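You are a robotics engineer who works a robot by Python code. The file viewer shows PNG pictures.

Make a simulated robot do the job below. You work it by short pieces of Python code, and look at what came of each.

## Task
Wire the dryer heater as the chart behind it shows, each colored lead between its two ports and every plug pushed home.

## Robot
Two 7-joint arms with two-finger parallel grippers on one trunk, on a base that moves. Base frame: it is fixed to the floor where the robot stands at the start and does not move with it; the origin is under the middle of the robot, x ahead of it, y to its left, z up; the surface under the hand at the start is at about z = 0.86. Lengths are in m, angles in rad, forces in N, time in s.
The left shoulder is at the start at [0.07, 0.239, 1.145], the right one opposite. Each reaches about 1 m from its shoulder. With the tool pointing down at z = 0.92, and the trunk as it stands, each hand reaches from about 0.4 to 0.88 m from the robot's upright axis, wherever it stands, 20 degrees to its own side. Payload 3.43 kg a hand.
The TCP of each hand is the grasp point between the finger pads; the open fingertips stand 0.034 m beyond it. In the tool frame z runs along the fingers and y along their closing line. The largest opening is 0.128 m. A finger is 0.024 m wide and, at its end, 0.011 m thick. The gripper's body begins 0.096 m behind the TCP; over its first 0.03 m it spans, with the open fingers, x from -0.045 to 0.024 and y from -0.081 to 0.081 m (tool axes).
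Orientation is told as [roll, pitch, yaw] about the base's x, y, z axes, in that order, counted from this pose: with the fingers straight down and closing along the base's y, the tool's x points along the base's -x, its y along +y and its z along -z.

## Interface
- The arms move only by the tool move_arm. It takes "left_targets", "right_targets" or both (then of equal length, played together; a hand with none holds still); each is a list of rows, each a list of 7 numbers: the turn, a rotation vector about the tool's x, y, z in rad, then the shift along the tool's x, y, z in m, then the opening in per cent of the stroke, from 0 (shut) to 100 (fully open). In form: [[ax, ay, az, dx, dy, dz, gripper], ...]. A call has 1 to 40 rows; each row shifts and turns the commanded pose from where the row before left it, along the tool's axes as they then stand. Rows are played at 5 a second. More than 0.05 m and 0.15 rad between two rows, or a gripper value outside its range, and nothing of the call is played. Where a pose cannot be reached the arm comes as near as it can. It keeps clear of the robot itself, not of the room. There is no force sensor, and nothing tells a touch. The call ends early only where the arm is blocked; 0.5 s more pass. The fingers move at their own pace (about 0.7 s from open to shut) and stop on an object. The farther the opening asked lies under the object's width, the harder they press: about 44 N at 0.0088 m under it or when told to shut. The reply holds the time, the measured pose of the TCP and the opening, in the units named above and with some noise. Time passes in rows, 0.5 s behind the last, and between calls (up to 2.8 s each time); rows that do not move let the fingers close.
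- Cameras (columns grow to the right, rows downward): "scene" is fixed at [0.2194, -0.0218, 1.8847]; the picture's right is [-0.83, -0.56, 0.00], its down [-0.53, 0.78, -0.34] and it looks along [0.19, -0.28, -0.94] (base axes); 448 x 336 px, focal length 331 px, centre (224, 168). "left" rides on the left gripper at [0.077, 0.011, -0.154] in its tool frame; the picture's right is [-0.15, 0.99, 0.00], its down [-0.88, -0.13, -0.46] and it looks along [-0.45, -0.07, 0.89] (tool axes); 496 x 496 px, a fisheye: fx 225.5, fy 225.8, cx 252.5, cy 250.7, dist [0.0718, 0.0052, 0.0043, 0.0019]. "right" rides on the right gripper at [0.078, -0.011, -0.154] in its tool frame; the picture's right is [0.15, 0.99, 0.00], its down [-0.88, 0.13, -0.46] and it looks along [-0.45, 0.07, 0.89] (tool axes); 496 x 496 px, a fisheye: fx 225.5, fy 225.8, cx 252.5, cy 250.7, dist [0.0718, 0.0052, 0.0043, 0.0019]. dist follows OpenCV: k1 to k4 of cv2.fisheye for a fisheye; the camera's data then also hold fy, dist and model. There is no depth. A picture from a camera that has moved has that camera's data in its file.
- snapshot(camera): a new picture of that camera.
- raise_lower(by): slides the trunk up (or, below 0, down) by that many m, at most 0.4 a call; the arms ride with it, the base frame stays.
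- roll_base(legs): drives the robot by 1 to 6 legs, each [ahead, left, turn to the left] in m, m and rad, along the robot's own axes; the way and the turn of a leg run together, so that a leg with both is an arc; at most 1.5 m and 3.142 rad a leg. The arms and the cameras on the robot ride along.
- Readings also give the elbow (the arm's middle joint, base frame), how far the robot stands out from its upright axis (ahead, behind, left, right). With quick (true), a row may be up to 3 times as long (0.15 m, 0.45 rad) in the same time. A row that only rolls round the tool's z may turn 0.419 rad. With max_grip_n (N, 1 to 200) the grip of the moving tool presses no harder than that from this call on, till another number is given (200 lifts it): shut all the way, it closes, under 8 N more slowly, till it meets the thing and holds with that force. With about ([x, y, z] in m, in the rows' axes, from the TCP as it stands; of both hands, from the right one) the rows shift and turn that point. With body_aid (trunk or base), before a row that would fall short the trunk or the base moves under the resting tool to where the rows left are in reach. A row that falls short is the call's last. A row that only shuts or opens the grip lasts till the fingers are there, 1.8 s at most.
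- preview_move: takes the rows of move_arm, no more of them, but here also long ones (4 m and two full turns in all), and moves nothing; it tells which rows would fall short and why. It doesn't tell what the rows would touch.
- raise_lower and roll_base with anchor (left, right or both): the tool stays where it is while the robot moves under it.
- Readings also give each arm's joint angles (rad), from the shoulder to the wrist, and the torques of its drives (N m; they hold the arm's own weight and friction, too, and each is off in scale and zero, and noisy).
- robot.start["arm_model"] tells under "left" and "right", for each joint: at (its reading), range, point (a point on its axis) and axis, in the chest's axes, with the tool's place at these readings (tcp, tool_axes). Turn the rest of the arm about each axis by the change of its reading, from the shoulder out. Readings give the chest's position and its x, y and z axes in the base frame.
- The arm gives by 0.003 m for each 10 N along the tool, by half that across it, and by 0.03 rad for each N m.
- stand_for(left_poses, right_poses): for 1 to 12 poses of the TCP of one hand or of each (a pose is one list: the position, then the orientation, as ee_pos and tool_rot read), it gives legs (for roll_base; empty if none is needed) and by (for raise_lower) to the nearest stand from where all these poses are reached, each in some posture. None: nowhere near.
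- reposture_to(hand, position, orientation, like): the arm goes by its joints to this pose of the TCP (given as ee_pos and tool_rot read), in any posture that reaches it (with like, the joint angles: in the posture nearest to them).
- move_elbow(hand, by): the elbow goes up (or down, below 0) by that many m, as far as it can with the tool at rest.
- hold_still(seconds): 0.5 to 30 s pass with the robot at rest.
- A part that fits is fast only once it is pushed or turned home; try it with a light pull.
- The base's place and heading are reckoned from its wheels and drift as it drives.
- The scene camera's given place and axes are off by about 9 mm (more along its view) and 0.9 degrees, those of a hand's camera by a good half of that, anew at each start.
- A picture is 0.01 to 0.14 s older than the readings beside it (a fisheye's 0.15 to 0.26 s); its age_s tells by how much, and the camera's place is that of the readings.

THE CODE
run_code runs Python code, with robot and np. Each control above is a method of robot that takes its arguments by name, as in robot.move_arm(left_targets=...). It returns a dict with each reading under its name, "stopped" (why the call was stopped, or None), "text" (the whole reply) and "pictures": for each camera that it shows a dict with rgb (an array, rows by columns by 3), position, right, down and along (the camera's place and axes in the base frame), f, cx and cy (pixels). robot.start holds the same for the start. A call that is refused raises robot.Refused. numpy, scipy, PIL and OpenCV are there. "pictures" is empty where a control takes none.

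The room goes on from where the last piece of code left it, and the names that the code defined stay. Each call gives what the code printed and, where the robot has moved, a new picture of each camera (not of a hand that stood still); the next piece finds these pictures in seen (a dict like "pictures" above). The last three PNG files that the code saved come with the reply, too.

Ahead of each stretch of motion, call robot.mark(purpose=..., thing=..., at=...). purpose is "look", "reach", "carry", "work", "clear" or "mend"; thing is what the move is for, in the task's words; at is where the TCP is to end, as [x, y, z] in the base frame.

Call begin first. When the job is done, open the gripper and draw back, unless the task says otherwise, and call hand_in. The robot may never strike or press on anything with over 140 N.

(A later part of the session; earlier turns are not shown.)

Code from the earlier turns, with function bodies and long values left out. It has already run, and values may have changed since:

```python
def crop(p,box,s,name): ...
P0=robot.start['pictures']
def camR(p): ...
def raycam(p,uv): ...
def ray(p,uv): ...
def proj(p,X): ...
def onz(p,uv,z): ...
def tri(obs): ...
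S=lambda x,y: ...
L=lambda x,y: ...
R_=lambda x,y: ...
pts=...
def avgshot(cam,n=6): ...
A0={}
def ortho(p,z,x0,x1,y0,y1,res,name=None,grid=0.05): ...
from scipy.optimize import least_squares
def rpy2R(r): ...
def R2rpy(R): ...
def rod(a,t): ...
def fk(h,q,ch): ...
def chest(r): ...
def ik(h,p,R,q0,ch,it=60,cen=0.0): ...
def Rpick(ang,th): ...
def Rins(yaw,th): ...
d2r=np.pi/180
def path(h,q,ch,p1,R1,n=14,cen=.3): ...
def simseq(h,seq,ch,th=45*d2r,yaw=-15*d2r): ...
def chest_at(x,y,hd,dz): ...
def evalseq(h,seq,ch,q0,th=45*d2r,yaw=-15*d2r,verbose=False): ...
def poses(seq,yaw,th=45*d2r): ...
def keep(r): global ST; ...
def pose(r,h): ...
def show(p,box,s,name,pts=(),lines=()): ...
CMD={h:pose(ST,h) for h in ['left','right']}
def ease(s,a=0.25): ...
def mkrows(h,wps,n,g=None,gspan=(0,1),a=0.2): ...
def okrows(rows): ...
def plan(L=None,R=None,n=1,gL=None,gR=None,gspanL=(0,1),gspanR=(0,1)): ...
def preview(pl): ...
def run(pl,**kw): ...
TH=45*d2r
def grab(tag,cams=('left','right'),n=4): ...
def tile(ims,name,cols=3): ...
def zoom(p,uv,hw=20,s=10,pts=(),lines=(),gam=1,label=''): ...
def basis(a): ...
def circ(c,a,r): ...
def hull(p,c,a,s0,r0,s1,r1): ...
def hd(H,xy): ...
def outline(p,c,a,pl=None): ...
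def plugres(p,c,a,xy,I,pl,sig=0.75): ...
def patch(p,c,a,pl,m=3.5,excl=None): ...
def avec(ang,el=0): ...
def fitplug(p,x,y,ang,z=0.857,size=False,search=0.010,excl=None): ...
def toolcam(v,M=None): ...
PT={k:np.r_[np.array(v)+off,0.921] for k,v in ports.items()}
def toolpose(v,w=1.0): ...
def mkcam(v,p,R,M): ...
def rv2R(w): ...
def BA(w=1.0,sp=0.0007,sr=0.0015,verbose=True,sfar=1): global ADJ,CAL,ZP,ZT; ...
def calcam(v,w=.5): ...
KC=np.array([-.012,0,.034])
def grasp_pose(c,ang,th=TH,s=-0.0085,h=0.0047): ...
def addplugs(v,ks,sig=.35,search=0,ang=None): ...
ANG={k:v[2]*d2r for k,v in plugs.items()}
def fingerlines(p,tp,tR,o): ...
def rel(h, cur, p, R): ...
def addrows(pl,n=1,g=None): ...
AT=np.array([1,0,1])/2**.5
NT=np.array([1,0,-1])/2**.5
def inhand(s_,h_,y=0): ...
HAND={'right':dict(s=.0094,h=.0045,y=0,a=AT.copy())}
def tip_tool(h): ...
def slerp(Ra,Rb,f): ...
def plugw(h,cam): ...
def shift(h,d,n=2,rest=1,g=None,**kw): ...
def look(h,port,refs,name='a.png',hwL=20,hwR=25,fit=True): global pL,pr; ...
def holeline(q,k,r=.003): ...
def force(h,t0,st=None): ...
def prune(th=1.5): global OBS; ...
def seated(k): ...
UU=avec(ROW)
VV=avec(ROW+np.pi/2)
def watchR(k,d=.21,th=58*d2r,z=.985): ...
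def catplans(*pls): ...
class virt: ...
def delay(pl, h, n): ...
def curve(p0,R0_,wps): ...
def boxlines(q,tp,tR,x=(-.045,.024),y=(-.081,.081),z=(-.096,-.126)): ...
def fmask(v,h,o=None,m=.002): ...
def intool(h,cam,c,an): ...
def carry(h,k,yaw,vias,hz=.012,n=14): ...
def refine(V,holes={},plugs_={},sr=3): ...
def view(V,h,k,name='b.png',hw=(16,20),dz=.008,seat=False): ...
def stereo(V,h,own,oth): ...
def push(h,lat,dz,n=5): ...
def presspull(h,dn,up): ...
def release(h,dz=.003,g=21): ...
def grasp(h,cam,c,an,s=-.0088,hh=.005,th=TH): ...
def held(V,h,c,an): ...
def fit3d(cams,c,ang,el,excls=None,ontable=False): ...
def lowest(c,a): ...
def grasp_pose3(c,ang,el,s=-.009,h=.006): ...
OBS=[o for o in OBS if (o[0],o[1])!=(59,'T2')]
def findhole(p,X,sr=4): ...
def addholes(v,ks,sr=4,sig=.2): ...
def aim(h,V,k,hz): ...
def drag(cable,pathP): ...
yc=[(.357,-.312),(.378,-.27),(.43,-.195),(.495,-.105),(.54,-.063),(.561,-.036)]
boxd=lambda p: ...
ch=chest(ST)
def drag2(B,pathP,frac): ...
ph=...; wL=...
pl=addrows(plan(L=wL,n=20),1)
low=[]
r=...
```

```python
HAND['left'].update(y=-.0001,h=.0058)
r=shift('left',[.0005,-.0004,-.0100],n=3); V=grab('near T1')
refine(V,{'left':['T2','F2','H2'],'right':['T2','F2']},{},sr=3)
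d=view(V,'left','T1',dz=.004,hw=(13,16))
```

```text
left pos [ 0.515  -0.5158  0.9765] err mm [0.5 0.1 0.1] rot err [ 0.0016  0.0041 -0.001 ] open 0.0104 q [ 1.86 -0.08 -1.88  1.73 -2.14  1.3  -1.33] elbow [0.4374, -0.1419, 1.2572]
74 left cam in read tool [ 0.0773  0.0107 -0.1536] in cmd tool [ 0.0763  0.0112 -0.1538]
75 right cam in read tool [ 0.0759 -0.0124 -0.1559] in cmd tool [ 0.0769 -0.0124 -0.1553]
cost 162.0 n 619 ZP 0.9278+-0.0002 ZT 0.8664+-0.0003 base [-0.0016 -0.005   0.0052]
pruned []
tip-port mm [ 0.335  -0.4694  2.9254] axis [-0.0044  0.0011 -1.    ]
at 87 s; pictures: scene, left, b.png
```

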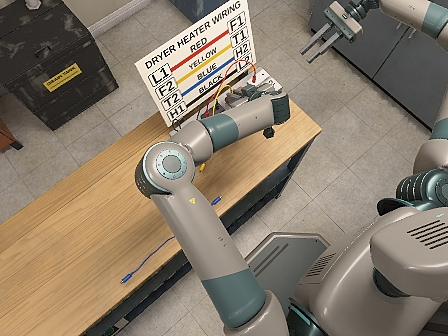

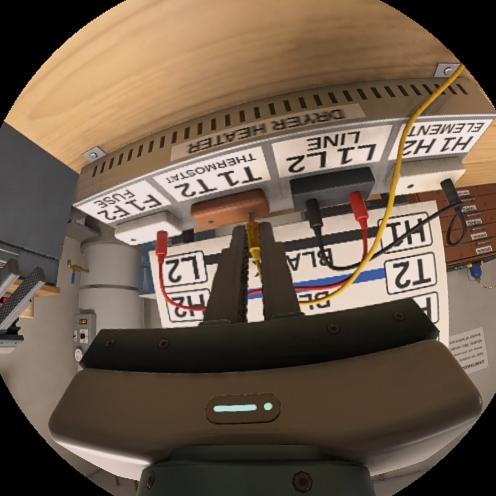

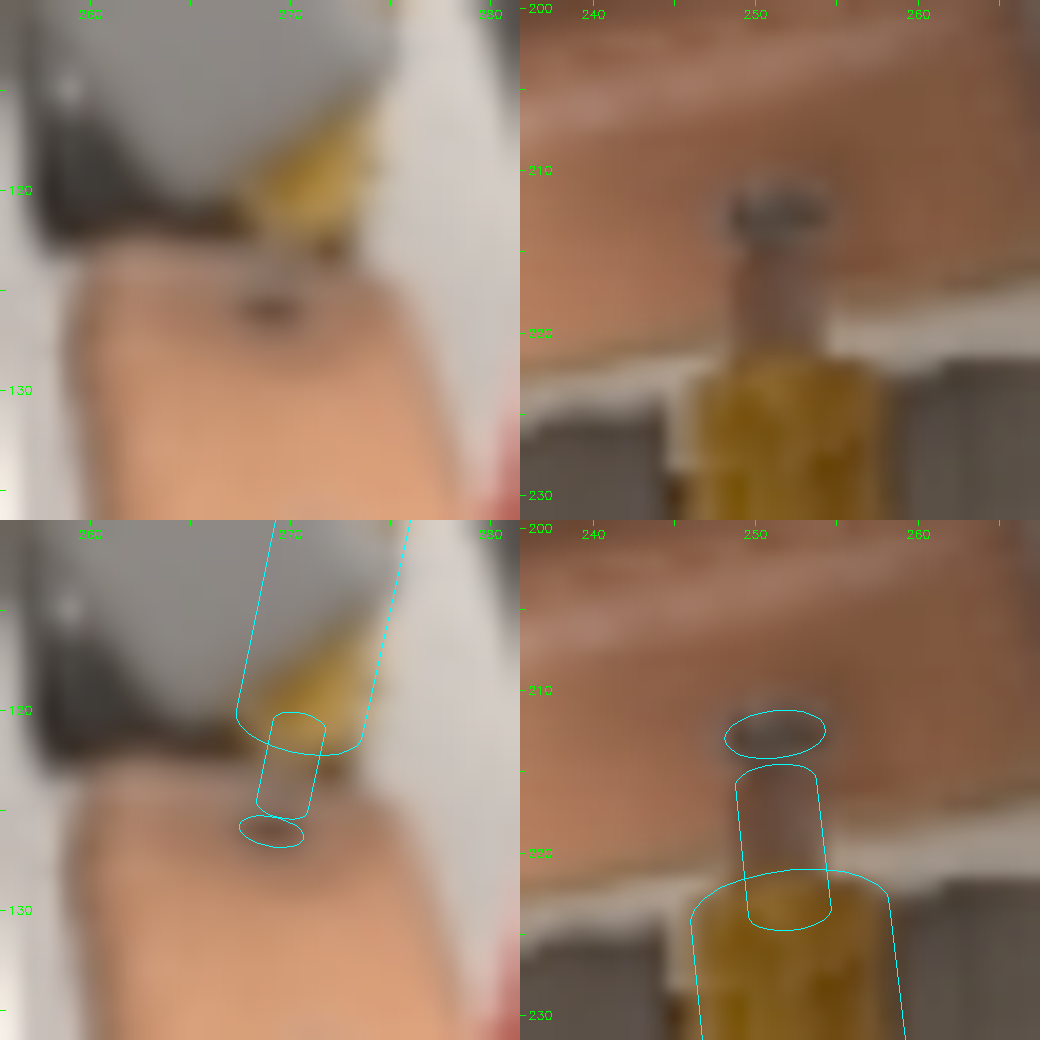

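```python
robot.mark(purpose='work',thing='yellow lead, push plug into T1',at=[float(v) for v in CMD['left'][0]-[0,0,.012]])
t0=np.array(ST['left_joint torques'])
r=push('left',[-.0002,.0004],.0225,n=5); V=grab('push T1'); print('force',force('left',t0))
refine(V,{'left':['T2','F2','H2'],'right':['T2','F2']},{},sr=3)
d=view(V,'left','T1',dz=.008,hw=(16,20),seat=True)
```

```text
left pos [ 0.5154 -0.5152  0.9633] err mm [1.1 0.3 9.4] rot err [-0.0087 -0.0198 -0.0007] open 0.0104 q [ 1.84 -0.09 -1.9   1.73 -2.19  1.3  -1.3 ] elbow [0.4406, -0.1444, 1.244]
76 left cam in read tool [ 0.078   0.0105 -0.1548] in cmd tool [ 0.0741  0.0114 -0.1591]
77 right cam in read tool [ 0.0787 -0.014  -0.1551] in cmd tool [ 0.0779 -0.0147 -0.1548]
force (array([ -0.299 ,   0.3818, -21.3601]), array([-13.22,  -2.16,  -7.57,   3.83,   3.99,  -1.07,  -0.01]))
cost 163.3 n 629 ZP 0.9278+-0.0002 ZT 0.8665+-0.0003 base [-0.0016 -0.005   0.0053]
pruned []
tip-port mm [ 0.71   -0.2161 -9.0417] axis [ 0.0195 -0.0095 -0.9998]
at 89 s; pictures: scene, left, b.png
```

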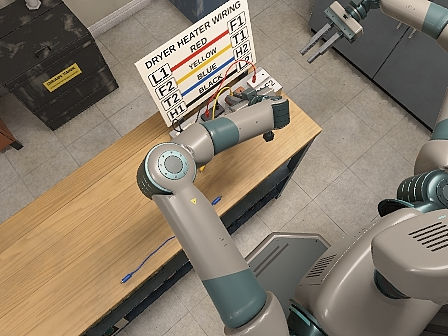

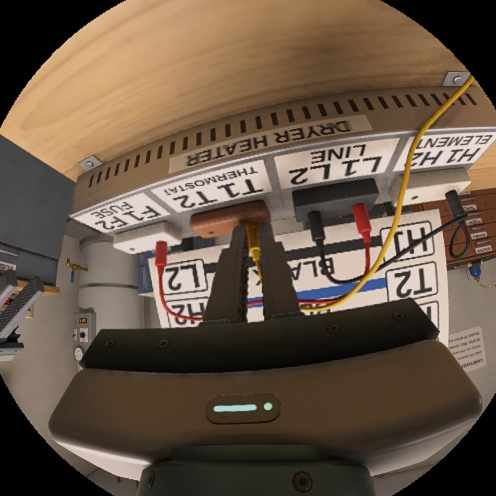

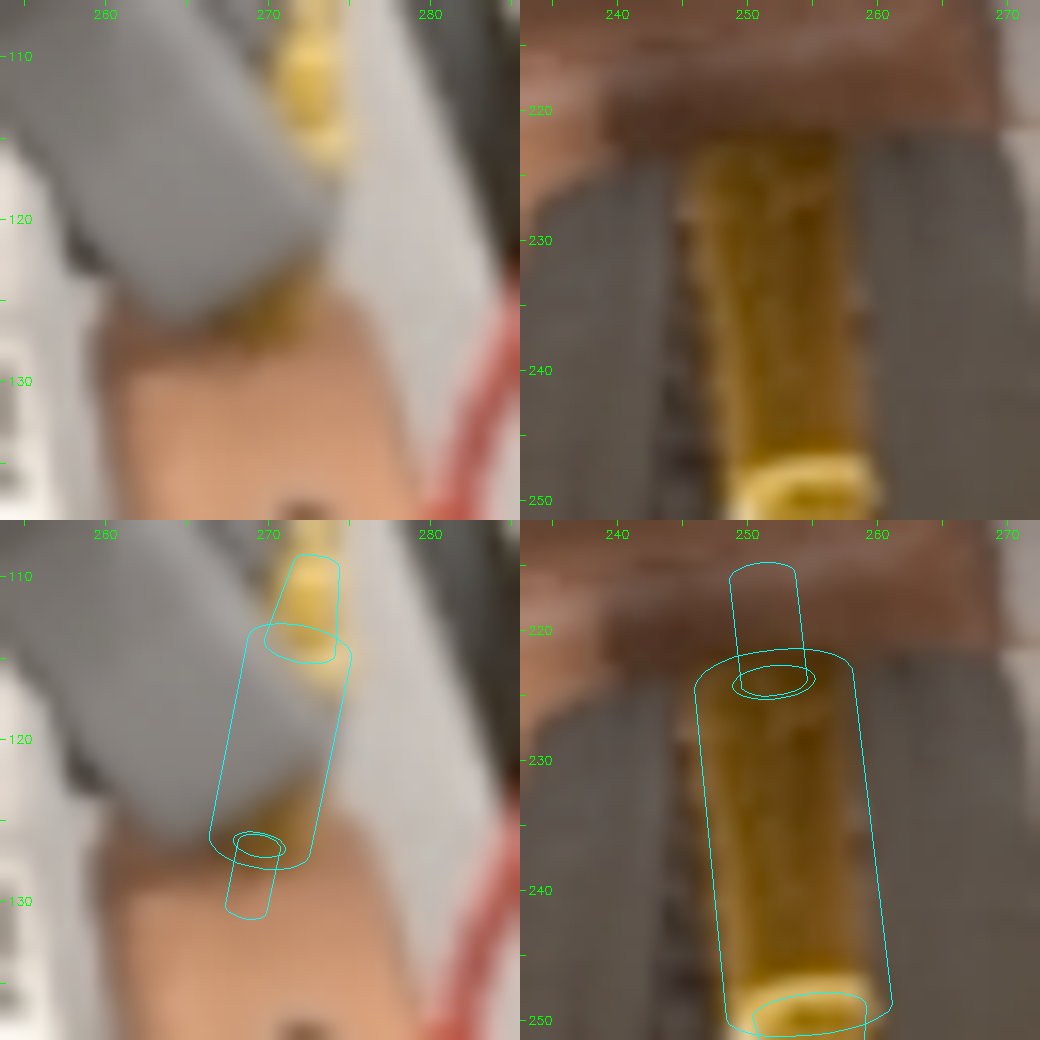

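```python
r=presspull('left',0,.0135); V=grab('pull T1',('left','right','scene')); print('force',force('left',t0))
refine(V,{'left':['T2','F2','H2'],'right':['T2','F2']},{},sr=3)
d=view(V,'left','T1',dz=.008,hw=(16,20),seat=True)
pr=calcam(V['right']); tile([show(pr,(160,30,310,180),4.5,None),show(V['scene'],(165,120,240,195),9,None)],'a.png',2)
```

```text
left pos [ 0.5155 -0.5166  0.9641] err mm [ 1.2 -1.1 -3.3] rot err [ 0.0027  0.0047 -0.0023] open 0.0104 q [ 1.85 -0.08 -1.89  1.73 -2.16  1.3  -1.32] elbow [0.4411, -0.1411, 1.2491]
78 left cam in read tool [ 0.078   0.0109 -0.1541] in cmd tool [ 0.0784  0.0107 -0.1511]
79 right cam in read tool [ 0.0785 -0.0112 -0.1543] in cmd tool [ 0.077  -0.0109 -0.1543]
force (array([-3.6294,  1.3081,  5.2517]), array([ 2.78, -0.6 ,  2.13,  0.49, -0.15, -0.03, -0.06]))
cost 165.1 n 639 ZP 0.9278+-0.0002 ZT 0.8665+-0.0003 base [-0.0016 -0.005   0.0052]
pruned []
tip-port mm [ 0.4287 -0.176  -9.0619] axis [-0.0046  0.0009 -1.    ]
at 90 s; pictures: scene, b.png, a.png
```

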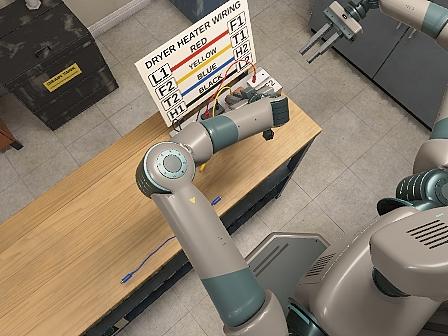

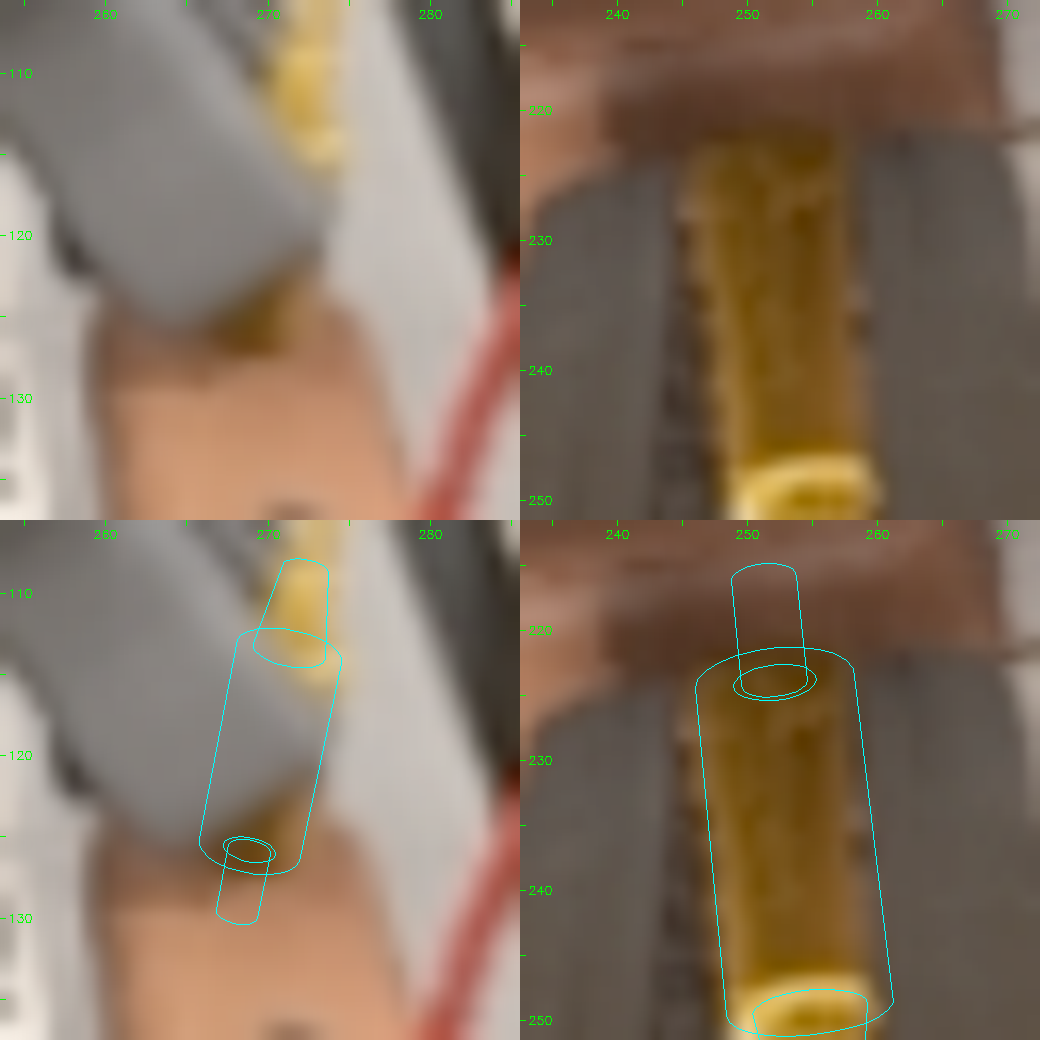

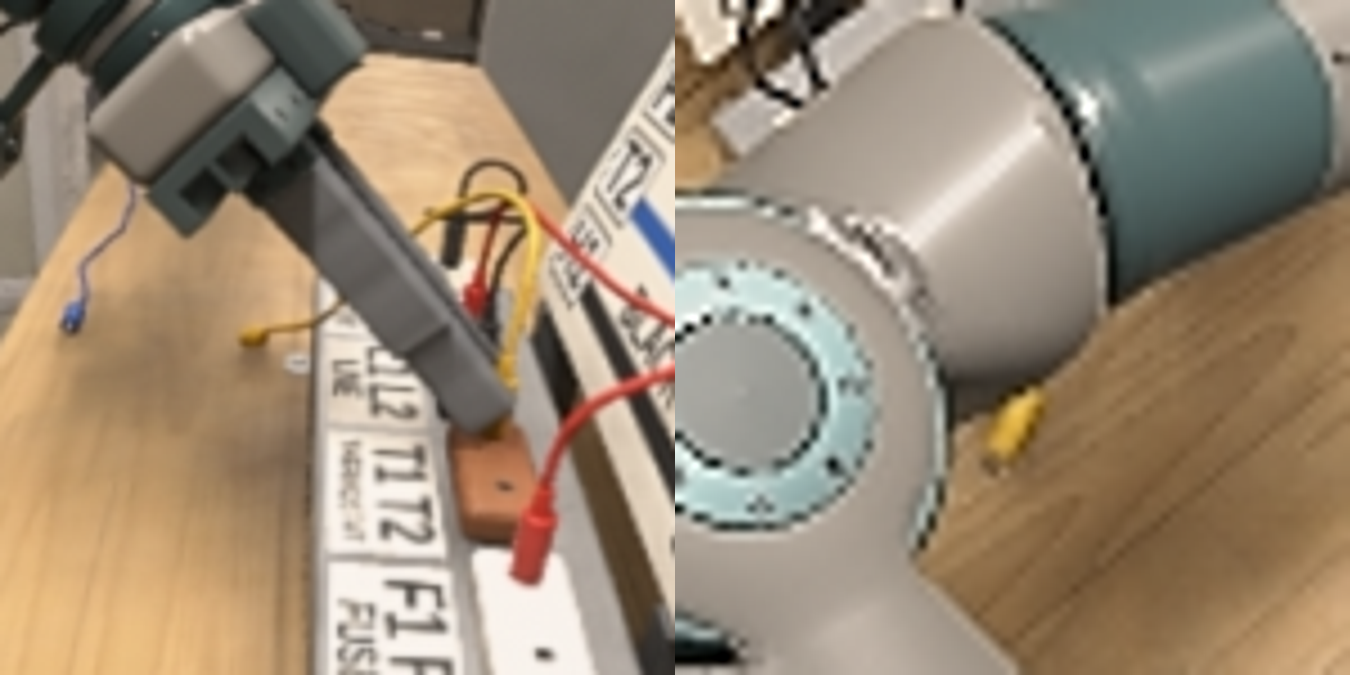

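```python
sc0=A0['scene']; sob=[]
for k,o in pts.items():
    if k in PT and o[0][0] is P0['scene']: sob.append((PT[k],o[0][1]))
def sccam(v,x):
    q=dict(v); q['position']=v['position']+x[:3]; q['right'],q['down'],q['along']=(rv2R(x[3:])@camR(v)).T; return q
s=least_squares(lambda x:np.r_[((proj(sccam(sc0,x),np.array([a for a,_ in sob]))-np.array([b for _,b in sob]))/.3).ravel(),x[:3]/.015,x[3:]/.02],np.zeros(6),x_scale=1e-3); XS=s.x; print(XS,np.abs(s.fun[:-6]).max())
sc=sccam(V['scene'],XS)
X,e=tri([(pr,(216,104.5)),(sc,(202.3,167))]); print(X,e)
c,an,el=fit3d([pr,sc],X,105*d2r,-20*d2r,None,True); print(c,an/d2r,el/d2r,boxd(c))
tile([zoom(q,proj(q,c),w,300/w,lines=outline(q,c,avec(an,el))) for q,w in ((sc,12),(pr,15))],'b.png',2)
```

```text
[ 0.0061 -0.0198 -0.0146  0.0039  0.0016  0.0148] 1.6617124224879376
[ 0.4891 -0.2939  0.8699] [0.0004 0.0004]
[ 0.4882 -0.294   0.871 ] 78.14126199341146 -23.398632583716264 -0.03404613398581854
at 90 s; pictures: b.png
```

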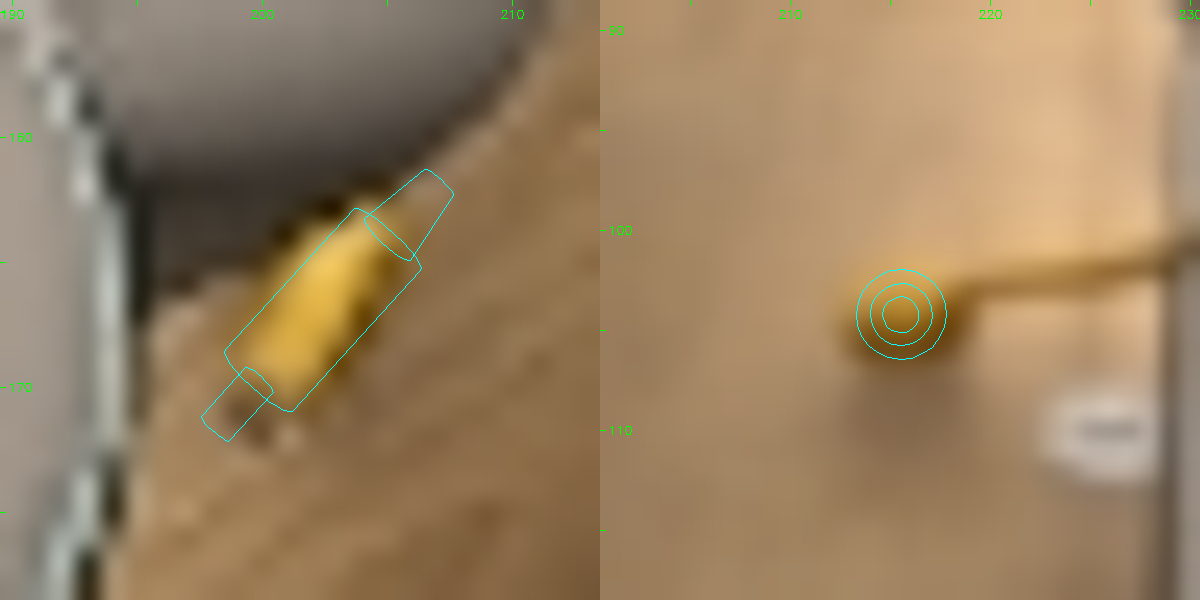

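```python
cY,anY,elY=c,86*d2r,-24*d2r
pgR,RgR=grasp_pose3(cY,anY,elY)
pgL,RgL=grasp_pose(PT['bluA'],ANG['bluA'],TH,s=-.009,h=.005)
with virt() as vv:
    a=vv.add(release('left',.003)); p0,Ra=CMD['left']; p1,Rb=CMD['right']
    wL=[(p0-.05*Ra[:,2],slerp(Ra,RgL,.06)),(np.array([.415,-.35,1.03]),slerp(Ra,RgL,.6)),(pgL+[0,0.02,.055],RgL)]
    wR=[(np.array([.43,-.58,1.03]),slerp(Rb,RgR,.45)),(pgR+[-.012,-.03,.085],slerp(Rb,RgR,.95)),(pgR+[-.002,0,.05],RgR)]
    b=vv.add(delay(plan(L=wL,R=wR,n=14,gR=17,gspanR=(0,.1)),'right',3))
pl=addrows(catplans(a,b),1); r=preview(pl)
def trace(pl,h):
    p,R=CMD[h]; p=p.copy(); out=[]
    for row in pl[h][0]:
        p=p+R@row[3:6]; R=R@rv2R(np.array(row[:3])); out.append((p,R))
    return out
HP=np.array([[0,0,.03],[0,0,-.03],[0,.06,-.12],[0,-.06,-.12],[0,0,-.12],[.08,0,-.154],[0,0,-.2],[0,0,-.25]])
def mind(pl):
    return [round(float(np.linalg.norm((p+HP@R.T)[:,None]-(q+HP@Q.T)[None],axis=2).min()),3) for (p,R),(q,Q) in zip(trace(pl,'left'),trace(pl,'right'))]
print(mind(pl))
```

```text
26 rows: every row is in reach
[0.253, 0.253, 0.256, 0.264, 0.28, 0.286, 0.288, 0.283, 0.271, 0.257, 0.243, 0.23, 0.218, 0.207, 0.198, 0.192, 0.188, 0.186, 0.182, 0.173, 0.158, 0.143, 0.134, 0.131, 0.13, 0.13]
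at 90 s; pictures: scene
```

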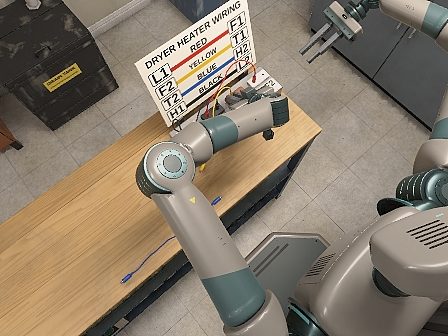

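```python
robot.mark(purpose='reach',thing='yellow lead, second plug',at=[float(v) for v in pgR])
r=run(pl); V=grab('over yelB')
refine(V,{'left':['H2'],'right':[]},{'left':['bluA'],'right':['bluA','bluB']},sr=3)
pL,pr=calcam(V['left']),calcam(V['right'])
c,an,el=fit3d([pr,pL],cY,92*d2r,elY,[fmask(V['right'],'right',m=.001),None],True); print(c,an/d2r,el/d2r,boxd(c))
tile([zoom(q,proj(q,c),w,300/w,lines=outline(q,c,avec(an,el))) for q,w in ((pr,30),(pL,30))],'b.png',2)
```

```text
left pos [ 0.3946 -0.1872  0.9491] err mm [-0.5  0.2  0.1] rot err [-0.0049  0.0034  0.0029] open 0.0264 q [ 1.35  1.04 -1.39  2.3  -1.34  0.9  -0.46] elbow [0.3621, 0.3062, 1.1003]
right pos [ 0.4841 -0.3053  0.9537] err mm [-1.3  0.4 -1.5] rot err [0.0027 0.0026 0.0017] open 0.0223 q [ 1.97  0.35 -2.04  1.81 -1.07  0.86 -0.51] elbow [0.304, -0.6594, 1.2936]
81 left cam in read tool [ 0.0773  0.0118 -0.1524] in cmd tool [ 0.0765  0.0122 -0.1529]
82 right cam in read tool [ 0.0769 -0.0119 -0.155 ] in cmd tool [ 0.0763 -0.0128 -0.1537]
81 bluA [ 0.3874 -0.2318  0.8665] -103.3 d [-1.8 -0.6 -0. ] rms 5.3
82 bluA [ 0.3895 -0.2334  0.8665] -103.6 d [ 0.2 -2.2 -0. ] rms 5.5
code16:58: RuntimeWarning: Mean of empty slice.
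  s=least_squares(f,np.zeros(len(v)),jac,max_nfev=15); rms=np.sqrt((f(s.x)**2).mean()); v=v+s.x
numpy/_core/_methods.py:144: RuntimeWarning: invalid value encountered in scalar divide
  ret = ret.dtype.type(ret / rcount)
82 bluB [0.4687 0.1038 0.8665] 77.0 d [0.  0.  0.1] rms nan
cost 170.8 n 647 ZP 0.9278+-0.0002 ZT 0.8665+-0.0003 base [-0.0017 -0.0051  0.0052]
pruned []
[ 0.4889 -0.2955  0.8723] 91.81589328156446 -28.764555339316573 -0.0329918414896439
at 96 s; pictures: scene, right, left, b.png
```

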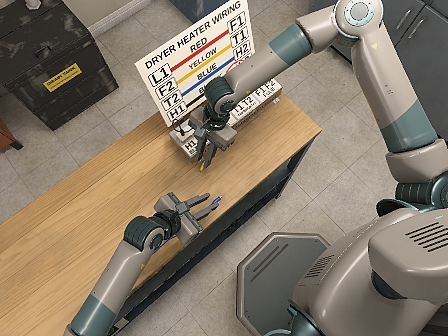

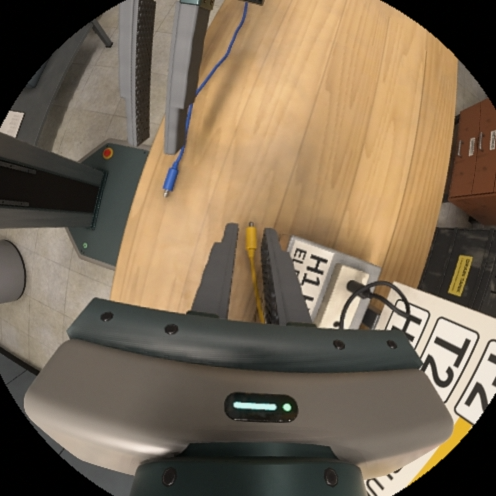

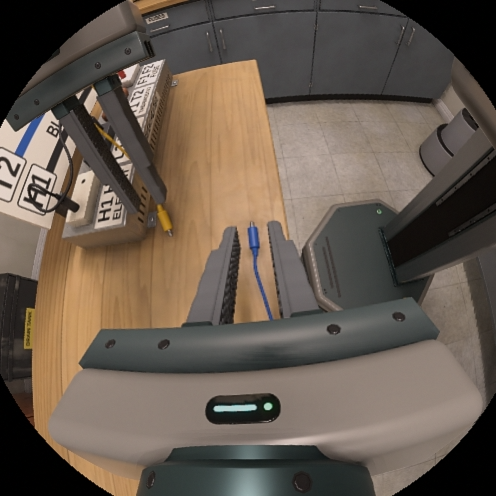

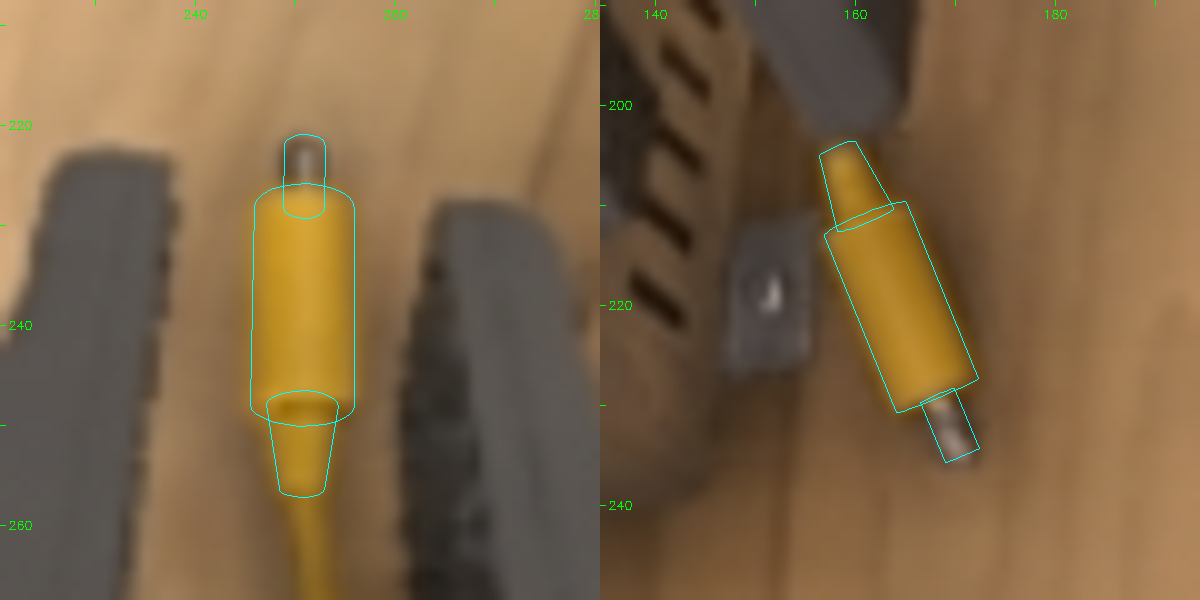

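```python
OBS=[o for o in OBS if (o[0],o[1])!=(82,'bluB')]
def fingersolid(q,tp,tR,o,t1=.011,t2=.017):
    ls=[]
    for s_ in (-1,1):
        for x in (-.012,.012):
            ls.append(proj(q,tp+np.array([[x,s_*o/2,-.04],[x,s_*o/2,.034],[x,s_*(o/2+t1),.034],[x,s_*(o/2+t1),0.003],[x,s_*(o/2+t2),0.003],[x,s_*(o/2+t2),-.04]])@tR.T))
    return ls
FL=np.array([.526,-.284,.906]); edge=np.array([FL-VV*t for t in np.linspace(0,.15,6)])
tile([zoom(q,uv,40,8,gam=.7,lines=fingersolid(q,pr['tp'],pr['tR'],.0223)+[proj(q,edge)]) for q,uv in ((pr,(270,255)),(pL,(135,200)))],'b.png',2)
```

```text
at 96 s; pictures: b.png
```

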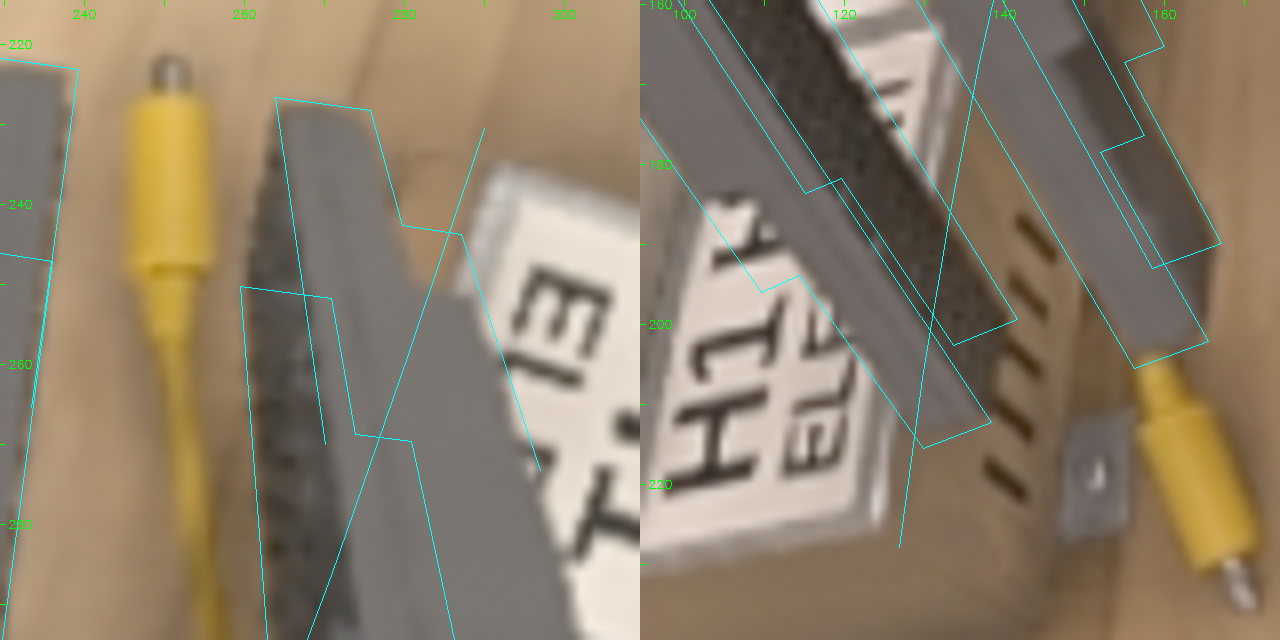

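```python
pg,Rg=grasp_pose3(c,90.5*d2r,el,s=-.0088,h=.006); pc,Rc=rel('right',pr,pg,Rg)
pl=plan(R=[(pc+[0,0,.018],Rc),(pc,Rc)],n=5); pl=addrows(addrows(addrows(pl,1),1,{'right':0}),1)
r=run(pl); V=grab('grasp yelB')
refine(V,{'left':['H2'],'right':[]},{'left':['bluA'],'right':['bluA']},sr=3)
pL,pr=calcam(V['left']),calcam(V['right'])
ct=pr['tR'].T@(c-pr['tp']); print('s h y',(ct-KC)@AT,(ct-KC)@NT,ct[1],pr['tR'].T@avec(an,el))
HAND['right']=dict(s=(ct-KC)@AT,h=(ct-KC)@NT,y=0,a=AT.copy()); cw,aw=plugw('right',pr)
tile([zoom(q,proj(q,c),w,260/w,gam=.7,lines=outline(q,cw,aw) if ov else []) for ov in (0,1) for q,w in ((pr,25),(pL,22))],'b.png',2)
```

```text
right pos [ 0.4892 -0.3044  0.908 ] err mm [-0.8  0.4 -0.9] rot err [ 0.0018 -0.0015  0.0027] open 0.0108 q [ 1.93  0.28 -2.09  1.77 -1.12  0.86 -0.56] elbow [0.3215, -0.6306, 1.2784]
83 left cam in read tool [ 0.0771  0.0118 -0.1524] in cmd tool [ 0.0764  0.0123 -0.153 ]
84 right cam in read tool [ 0.0781 -0.0118 -0.1543] in cmd tool [ 0.0779 -0.0129 -0.1535]
83 bluA [ 0.3875 -0.2309  0.8665] -103.1 d [-1.7  0.6 -0. ] rms 5.5
84 bluA [ 0.3894 -0.2314  0.8665] -103.7 d [ 0.2  0.1 -0. ] rms 6.5
cost 172.0 n 651 ZP 0.9278+-0.0002 ZT 0.8665+-0.0003 base [-0.0017 -0.005   0.0052]
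pruned []
s h y 0.009840185891823294 0.0056816856912987185 -0.00035476914069692916 [ 0.7075 -0.0203  0.7065]
at 98 s; pictures: scene, right, b.png
```

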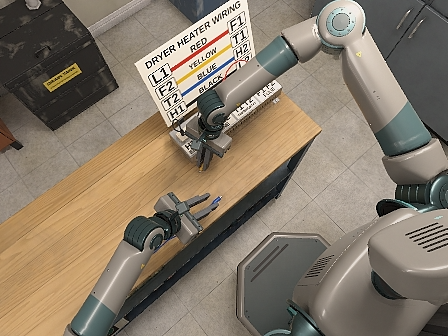

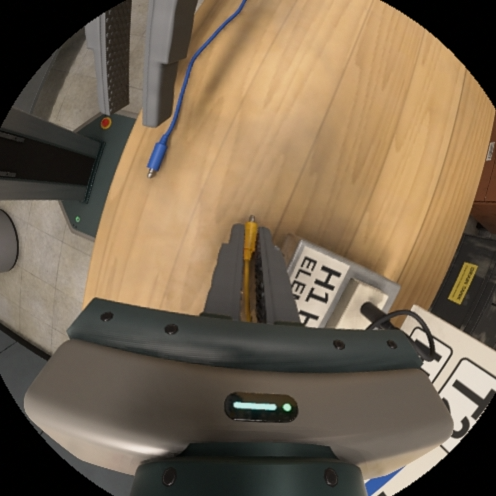

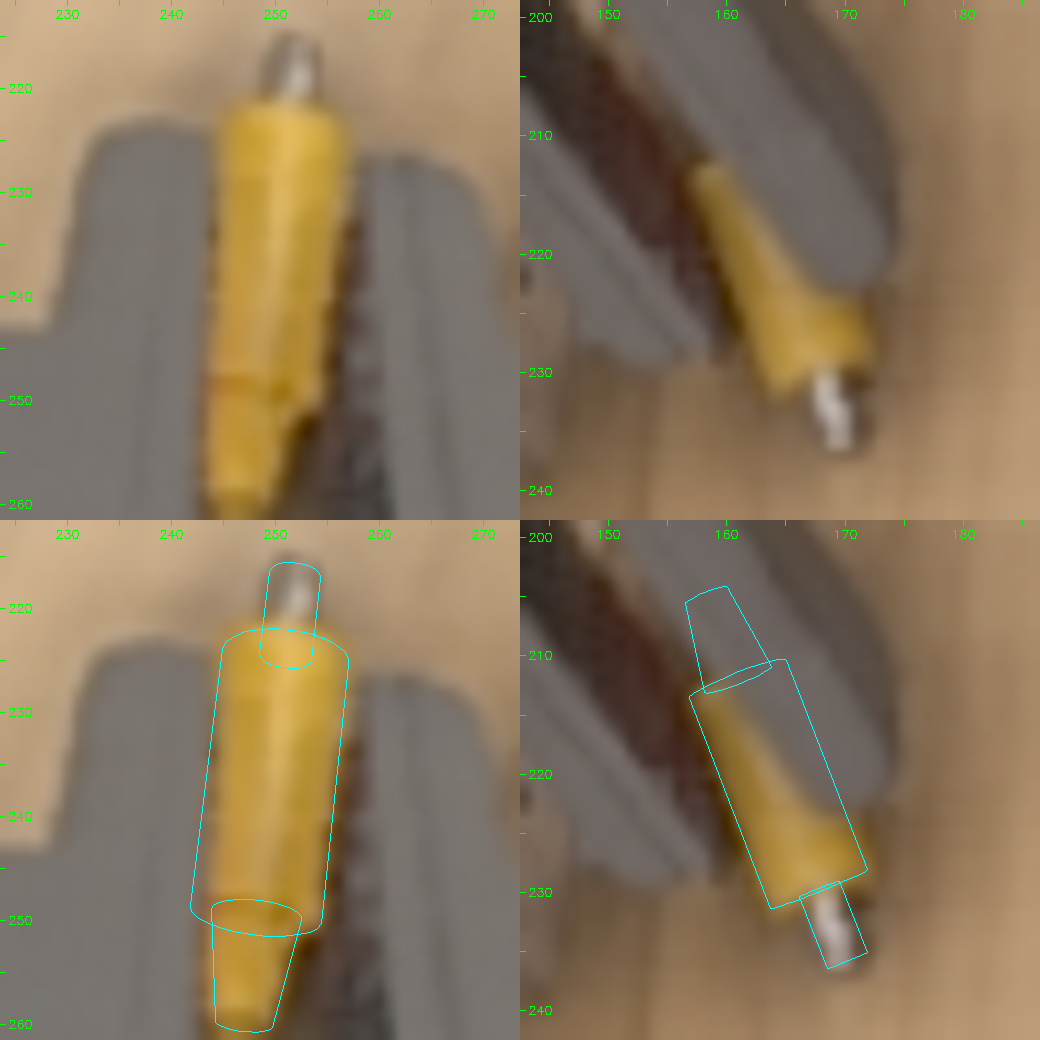

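```python
HAND['right'].update(s=.0104,h=.0057,y=0.)
Ri=Rins(-12*d2r,TH); ph=PT['F2']+[0,0,.013]-Ri@tip_tool('right'); p0,Ra=CMD['right']
wR=[(p0+[-.006,-.012,.07],Rpick(98*d2r,13*d2r)),(np.array([.495,-.47,1.135]),Rpick(135*d2r,-3*d2r)),(ph+[.018,.03,.095],Rpick(162*d2r,-22*d2r)),(ph,Ri)]
pl=addrows(plan(R=wR,n=18),1); r=preview(pl)
print([round(float(np.linalg.norm(P_+R__@inhand(-.012,.0057)-PT['T1']-[0,0,.035])),3) for P_,R__ in zip(pl['right'][1],pl['right'][2])])
if 'every row' in r['text']:
    robot.mark(purpose='carry',thing='yellow lead, second plug to port F2',at=[float(v) for v in ph-[0,0,.022]])
    r=run(pl); V=grab('hover F2')
    refine(V,{'right':['F2','T2'],'left':['H2']},{'left':['bluA']},sr=3)
    d=view(V,'right','F2',dz=.012,hw=(14,22))
```

```text
19 rows: every row is in reach
[0.231, 0.228, 0.22, 0.209, 0.194, 0.18, 0.17, 0.166, 0.165, 0.159, 0.151, 0.147, 0.149, 0.154, 0.152, 0.148, 0.146, 0.144, 0.144]
right pos [ 0.4779 -0.6584  0.9872] err mm [ 0.7 -0.6 -0.6] rot err [0.0026 0.0019 0.0016] open 0.0108 q [ 1.98  1.09 -2.04  2.26 -2.28  1.11 -1.76] elbow [0.0809, -0.8611, 1.2195]
85 left cam in read tool [ 0.0784  0.0128 -0.1535] in cmd tool [ 0.0782  0.0123 -0.1521]
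86 right cam in read tool [ 0.0773 -0.0113 -0.1558] in cmd tool [ 0.0767 -0.0121 -0.155 ]
85 bluA [ 0.388  -0.2312  0.8665] -103.3 d [-1.1  0.2  0. ] rms 5.5
cost 173.5 n 659 ZP 0.9278+-0.0002 ZT 0.8665+-0.0003 base [-0.0017 -0.005   0.0052]
pruned []
tip-port mm [ 0.5443  0.0498 13.7328] axis [-0.0028  0.002  -1.    ]
at 102 s; pictures: scene, right, b.png
```

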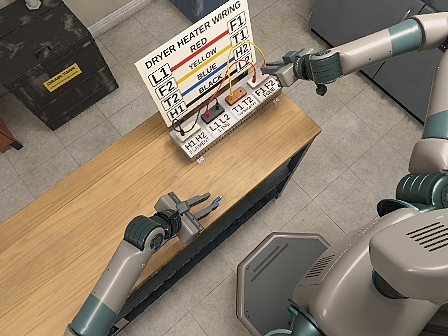

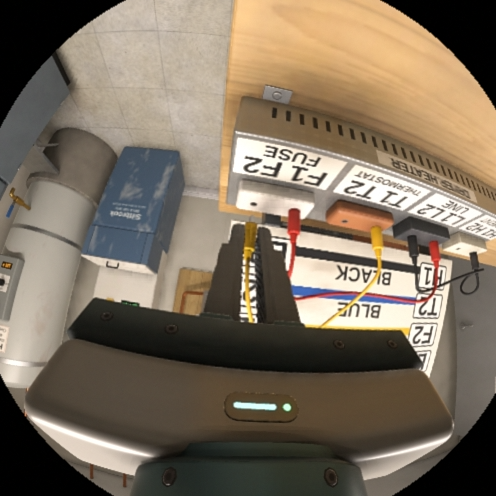

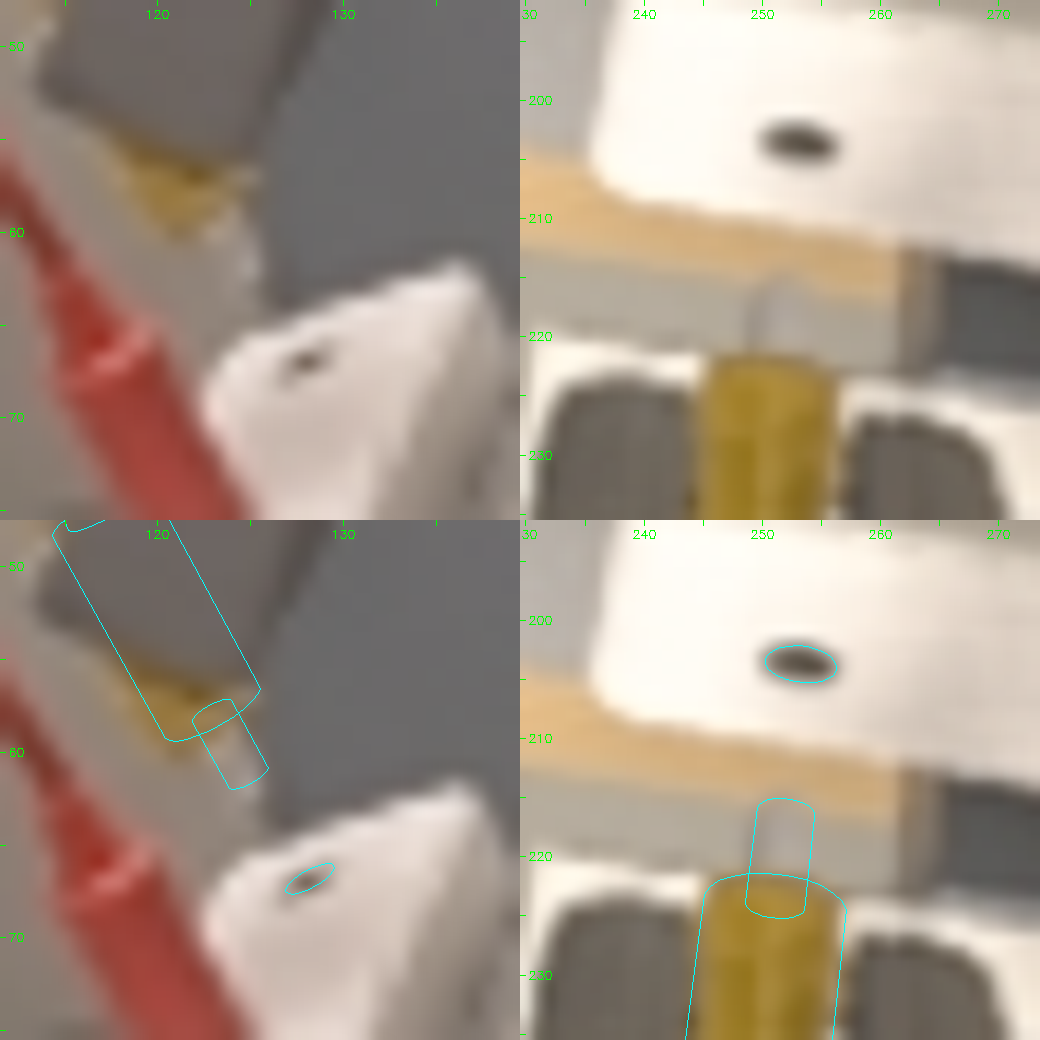

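```python
HAND['right'].update(s=.0106,h=.0054,y=-.0001)
r=shift('right',[-.0007,.0002,-.0115],n=3); V=grab('near F2')
refine(V,{'right':['T2'],'left':['H2']},{'left':['bluA']},sr=3)
d=view(V,'right','F2',dz=.004,hw=(10,16))
```

```text
right pos [ 0.4767 -0.6577  0.9758] err mm [ 0.2 -0.1 -0.5] rot err [0.0017 0.0011 0.0019] open 0.0108 q [ 1.98  1.09 -2.07  2.26 -2.31  1.09 -1.74] elbow [0.0807, -0.8602, 1.2187]
87 left cam in read tool [ 0.0784  0.0128 -0.1535] in cmd tool [ 0.0782  0.0123 -0.1522]
88 right cam in read tool [ 0.0766 -0.0126 -0.1546] in cmd tool [ 0.0766 -0.013  -0.1541]
87 bluA [ 0.388  -0.2312  0.8665] -103.2 d [-1.   0.2  0. ] rms 5.5
cost 175.1 n 665 ZP 0.9279+-0.0002 ZT 0.8665+-0.0003 base [-0.0017 -0.0049  0.0051]
pruned []
tip-port mm [0.182  0.0379 0.973 ] axis [-0.0019  0.0015 -1.    ]
at 103 s; pictures: scene, right, b.png
```

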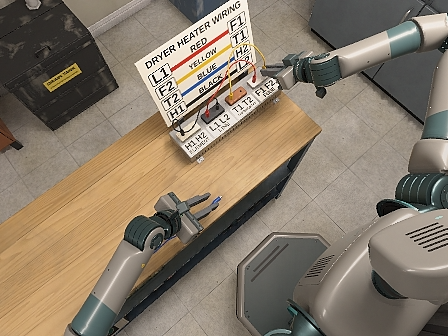

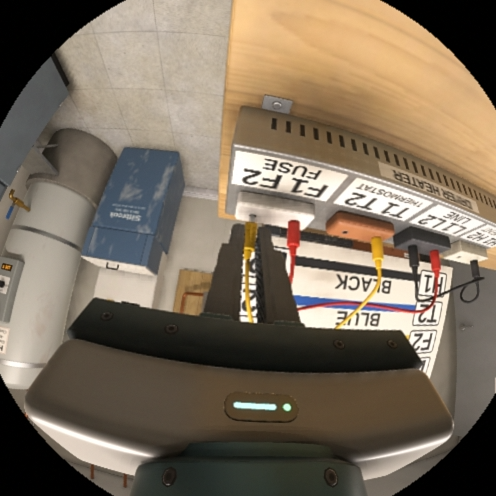

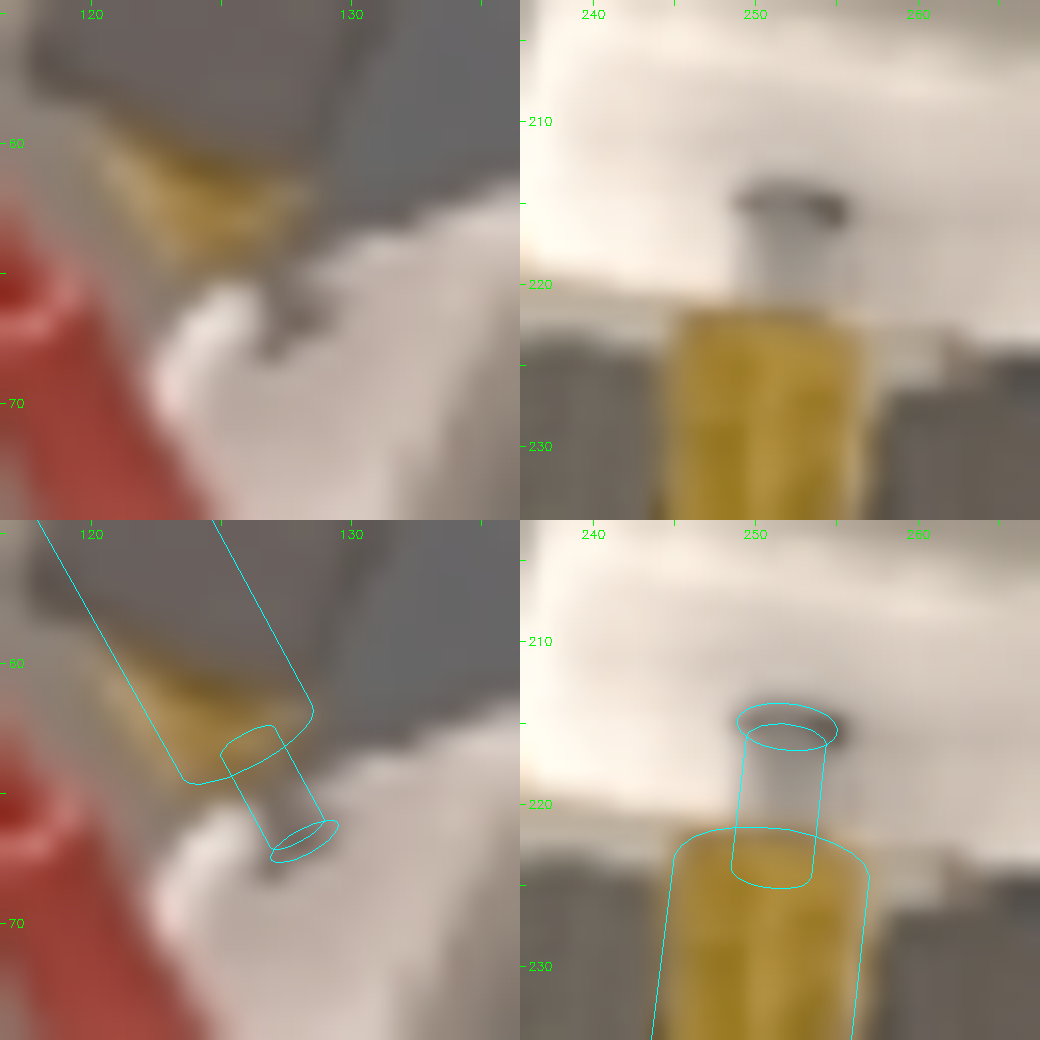

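```python
robot.mark(purpose='work',thing='yellow lead, push plug into F2',at=[float(v) for v in CMD['right'][0]-[0,0,.010]])
t0=np.array(ST['right_joint torques'])
r=push('right',[0,.0002],.021,n=5); V=grab('push F2'); print('force',force('right',t0))
refine(V,{'right':['T2','H2'],'left':['H2']},{'left':['bluA']},sr=3)
d=view(V,'right','F2',dz=.008,hw=(12,20),seat=True)
```

```text
right pos [ 0.4751 -0.6576  0.9659] err mm [-1.4 -0.2 10.6] rot err [-0.006  -0.0249  0.0007] open 0.0108 q [ 1.94  1.09 -2.07  2.27 -2.39  1.09 -1.7 ] elbow [0.0826, -0.8614, 1.2098]
89 left cam in read tool [ 0.0784  0.0125 -0.152 ] in cmd tool [ 0.0786  0.0134 -0.1526]
90 right cam in read tool [ 0.0771 -0.011  -0.1556] in cmd tool [ 0.0745 -0.0115 -0.1621]
force (array([  1.6096,   0.3715, -18.6401]), array([-10.72,   0.17,  -8.42,   0.86,   3.03,   0.25,   0.1 ]))
89 bluA [ 0.3881 -0.2318  0.8665] -103.2 d [-0.8 -0.4  0. ] rms 5.8
cost 177.4 n 673 ZP 0.9279+-0.0002 ZT 0.8665+-0.0003 base [-0.0017 -0.0049  0.0051]
pruned []
tip-port mm [-0.2169  0.2305 -8.1961] axis [ 0.0248 -0.0051 -0.9997]
at 105 s; pictures: scene, right, b.png
```

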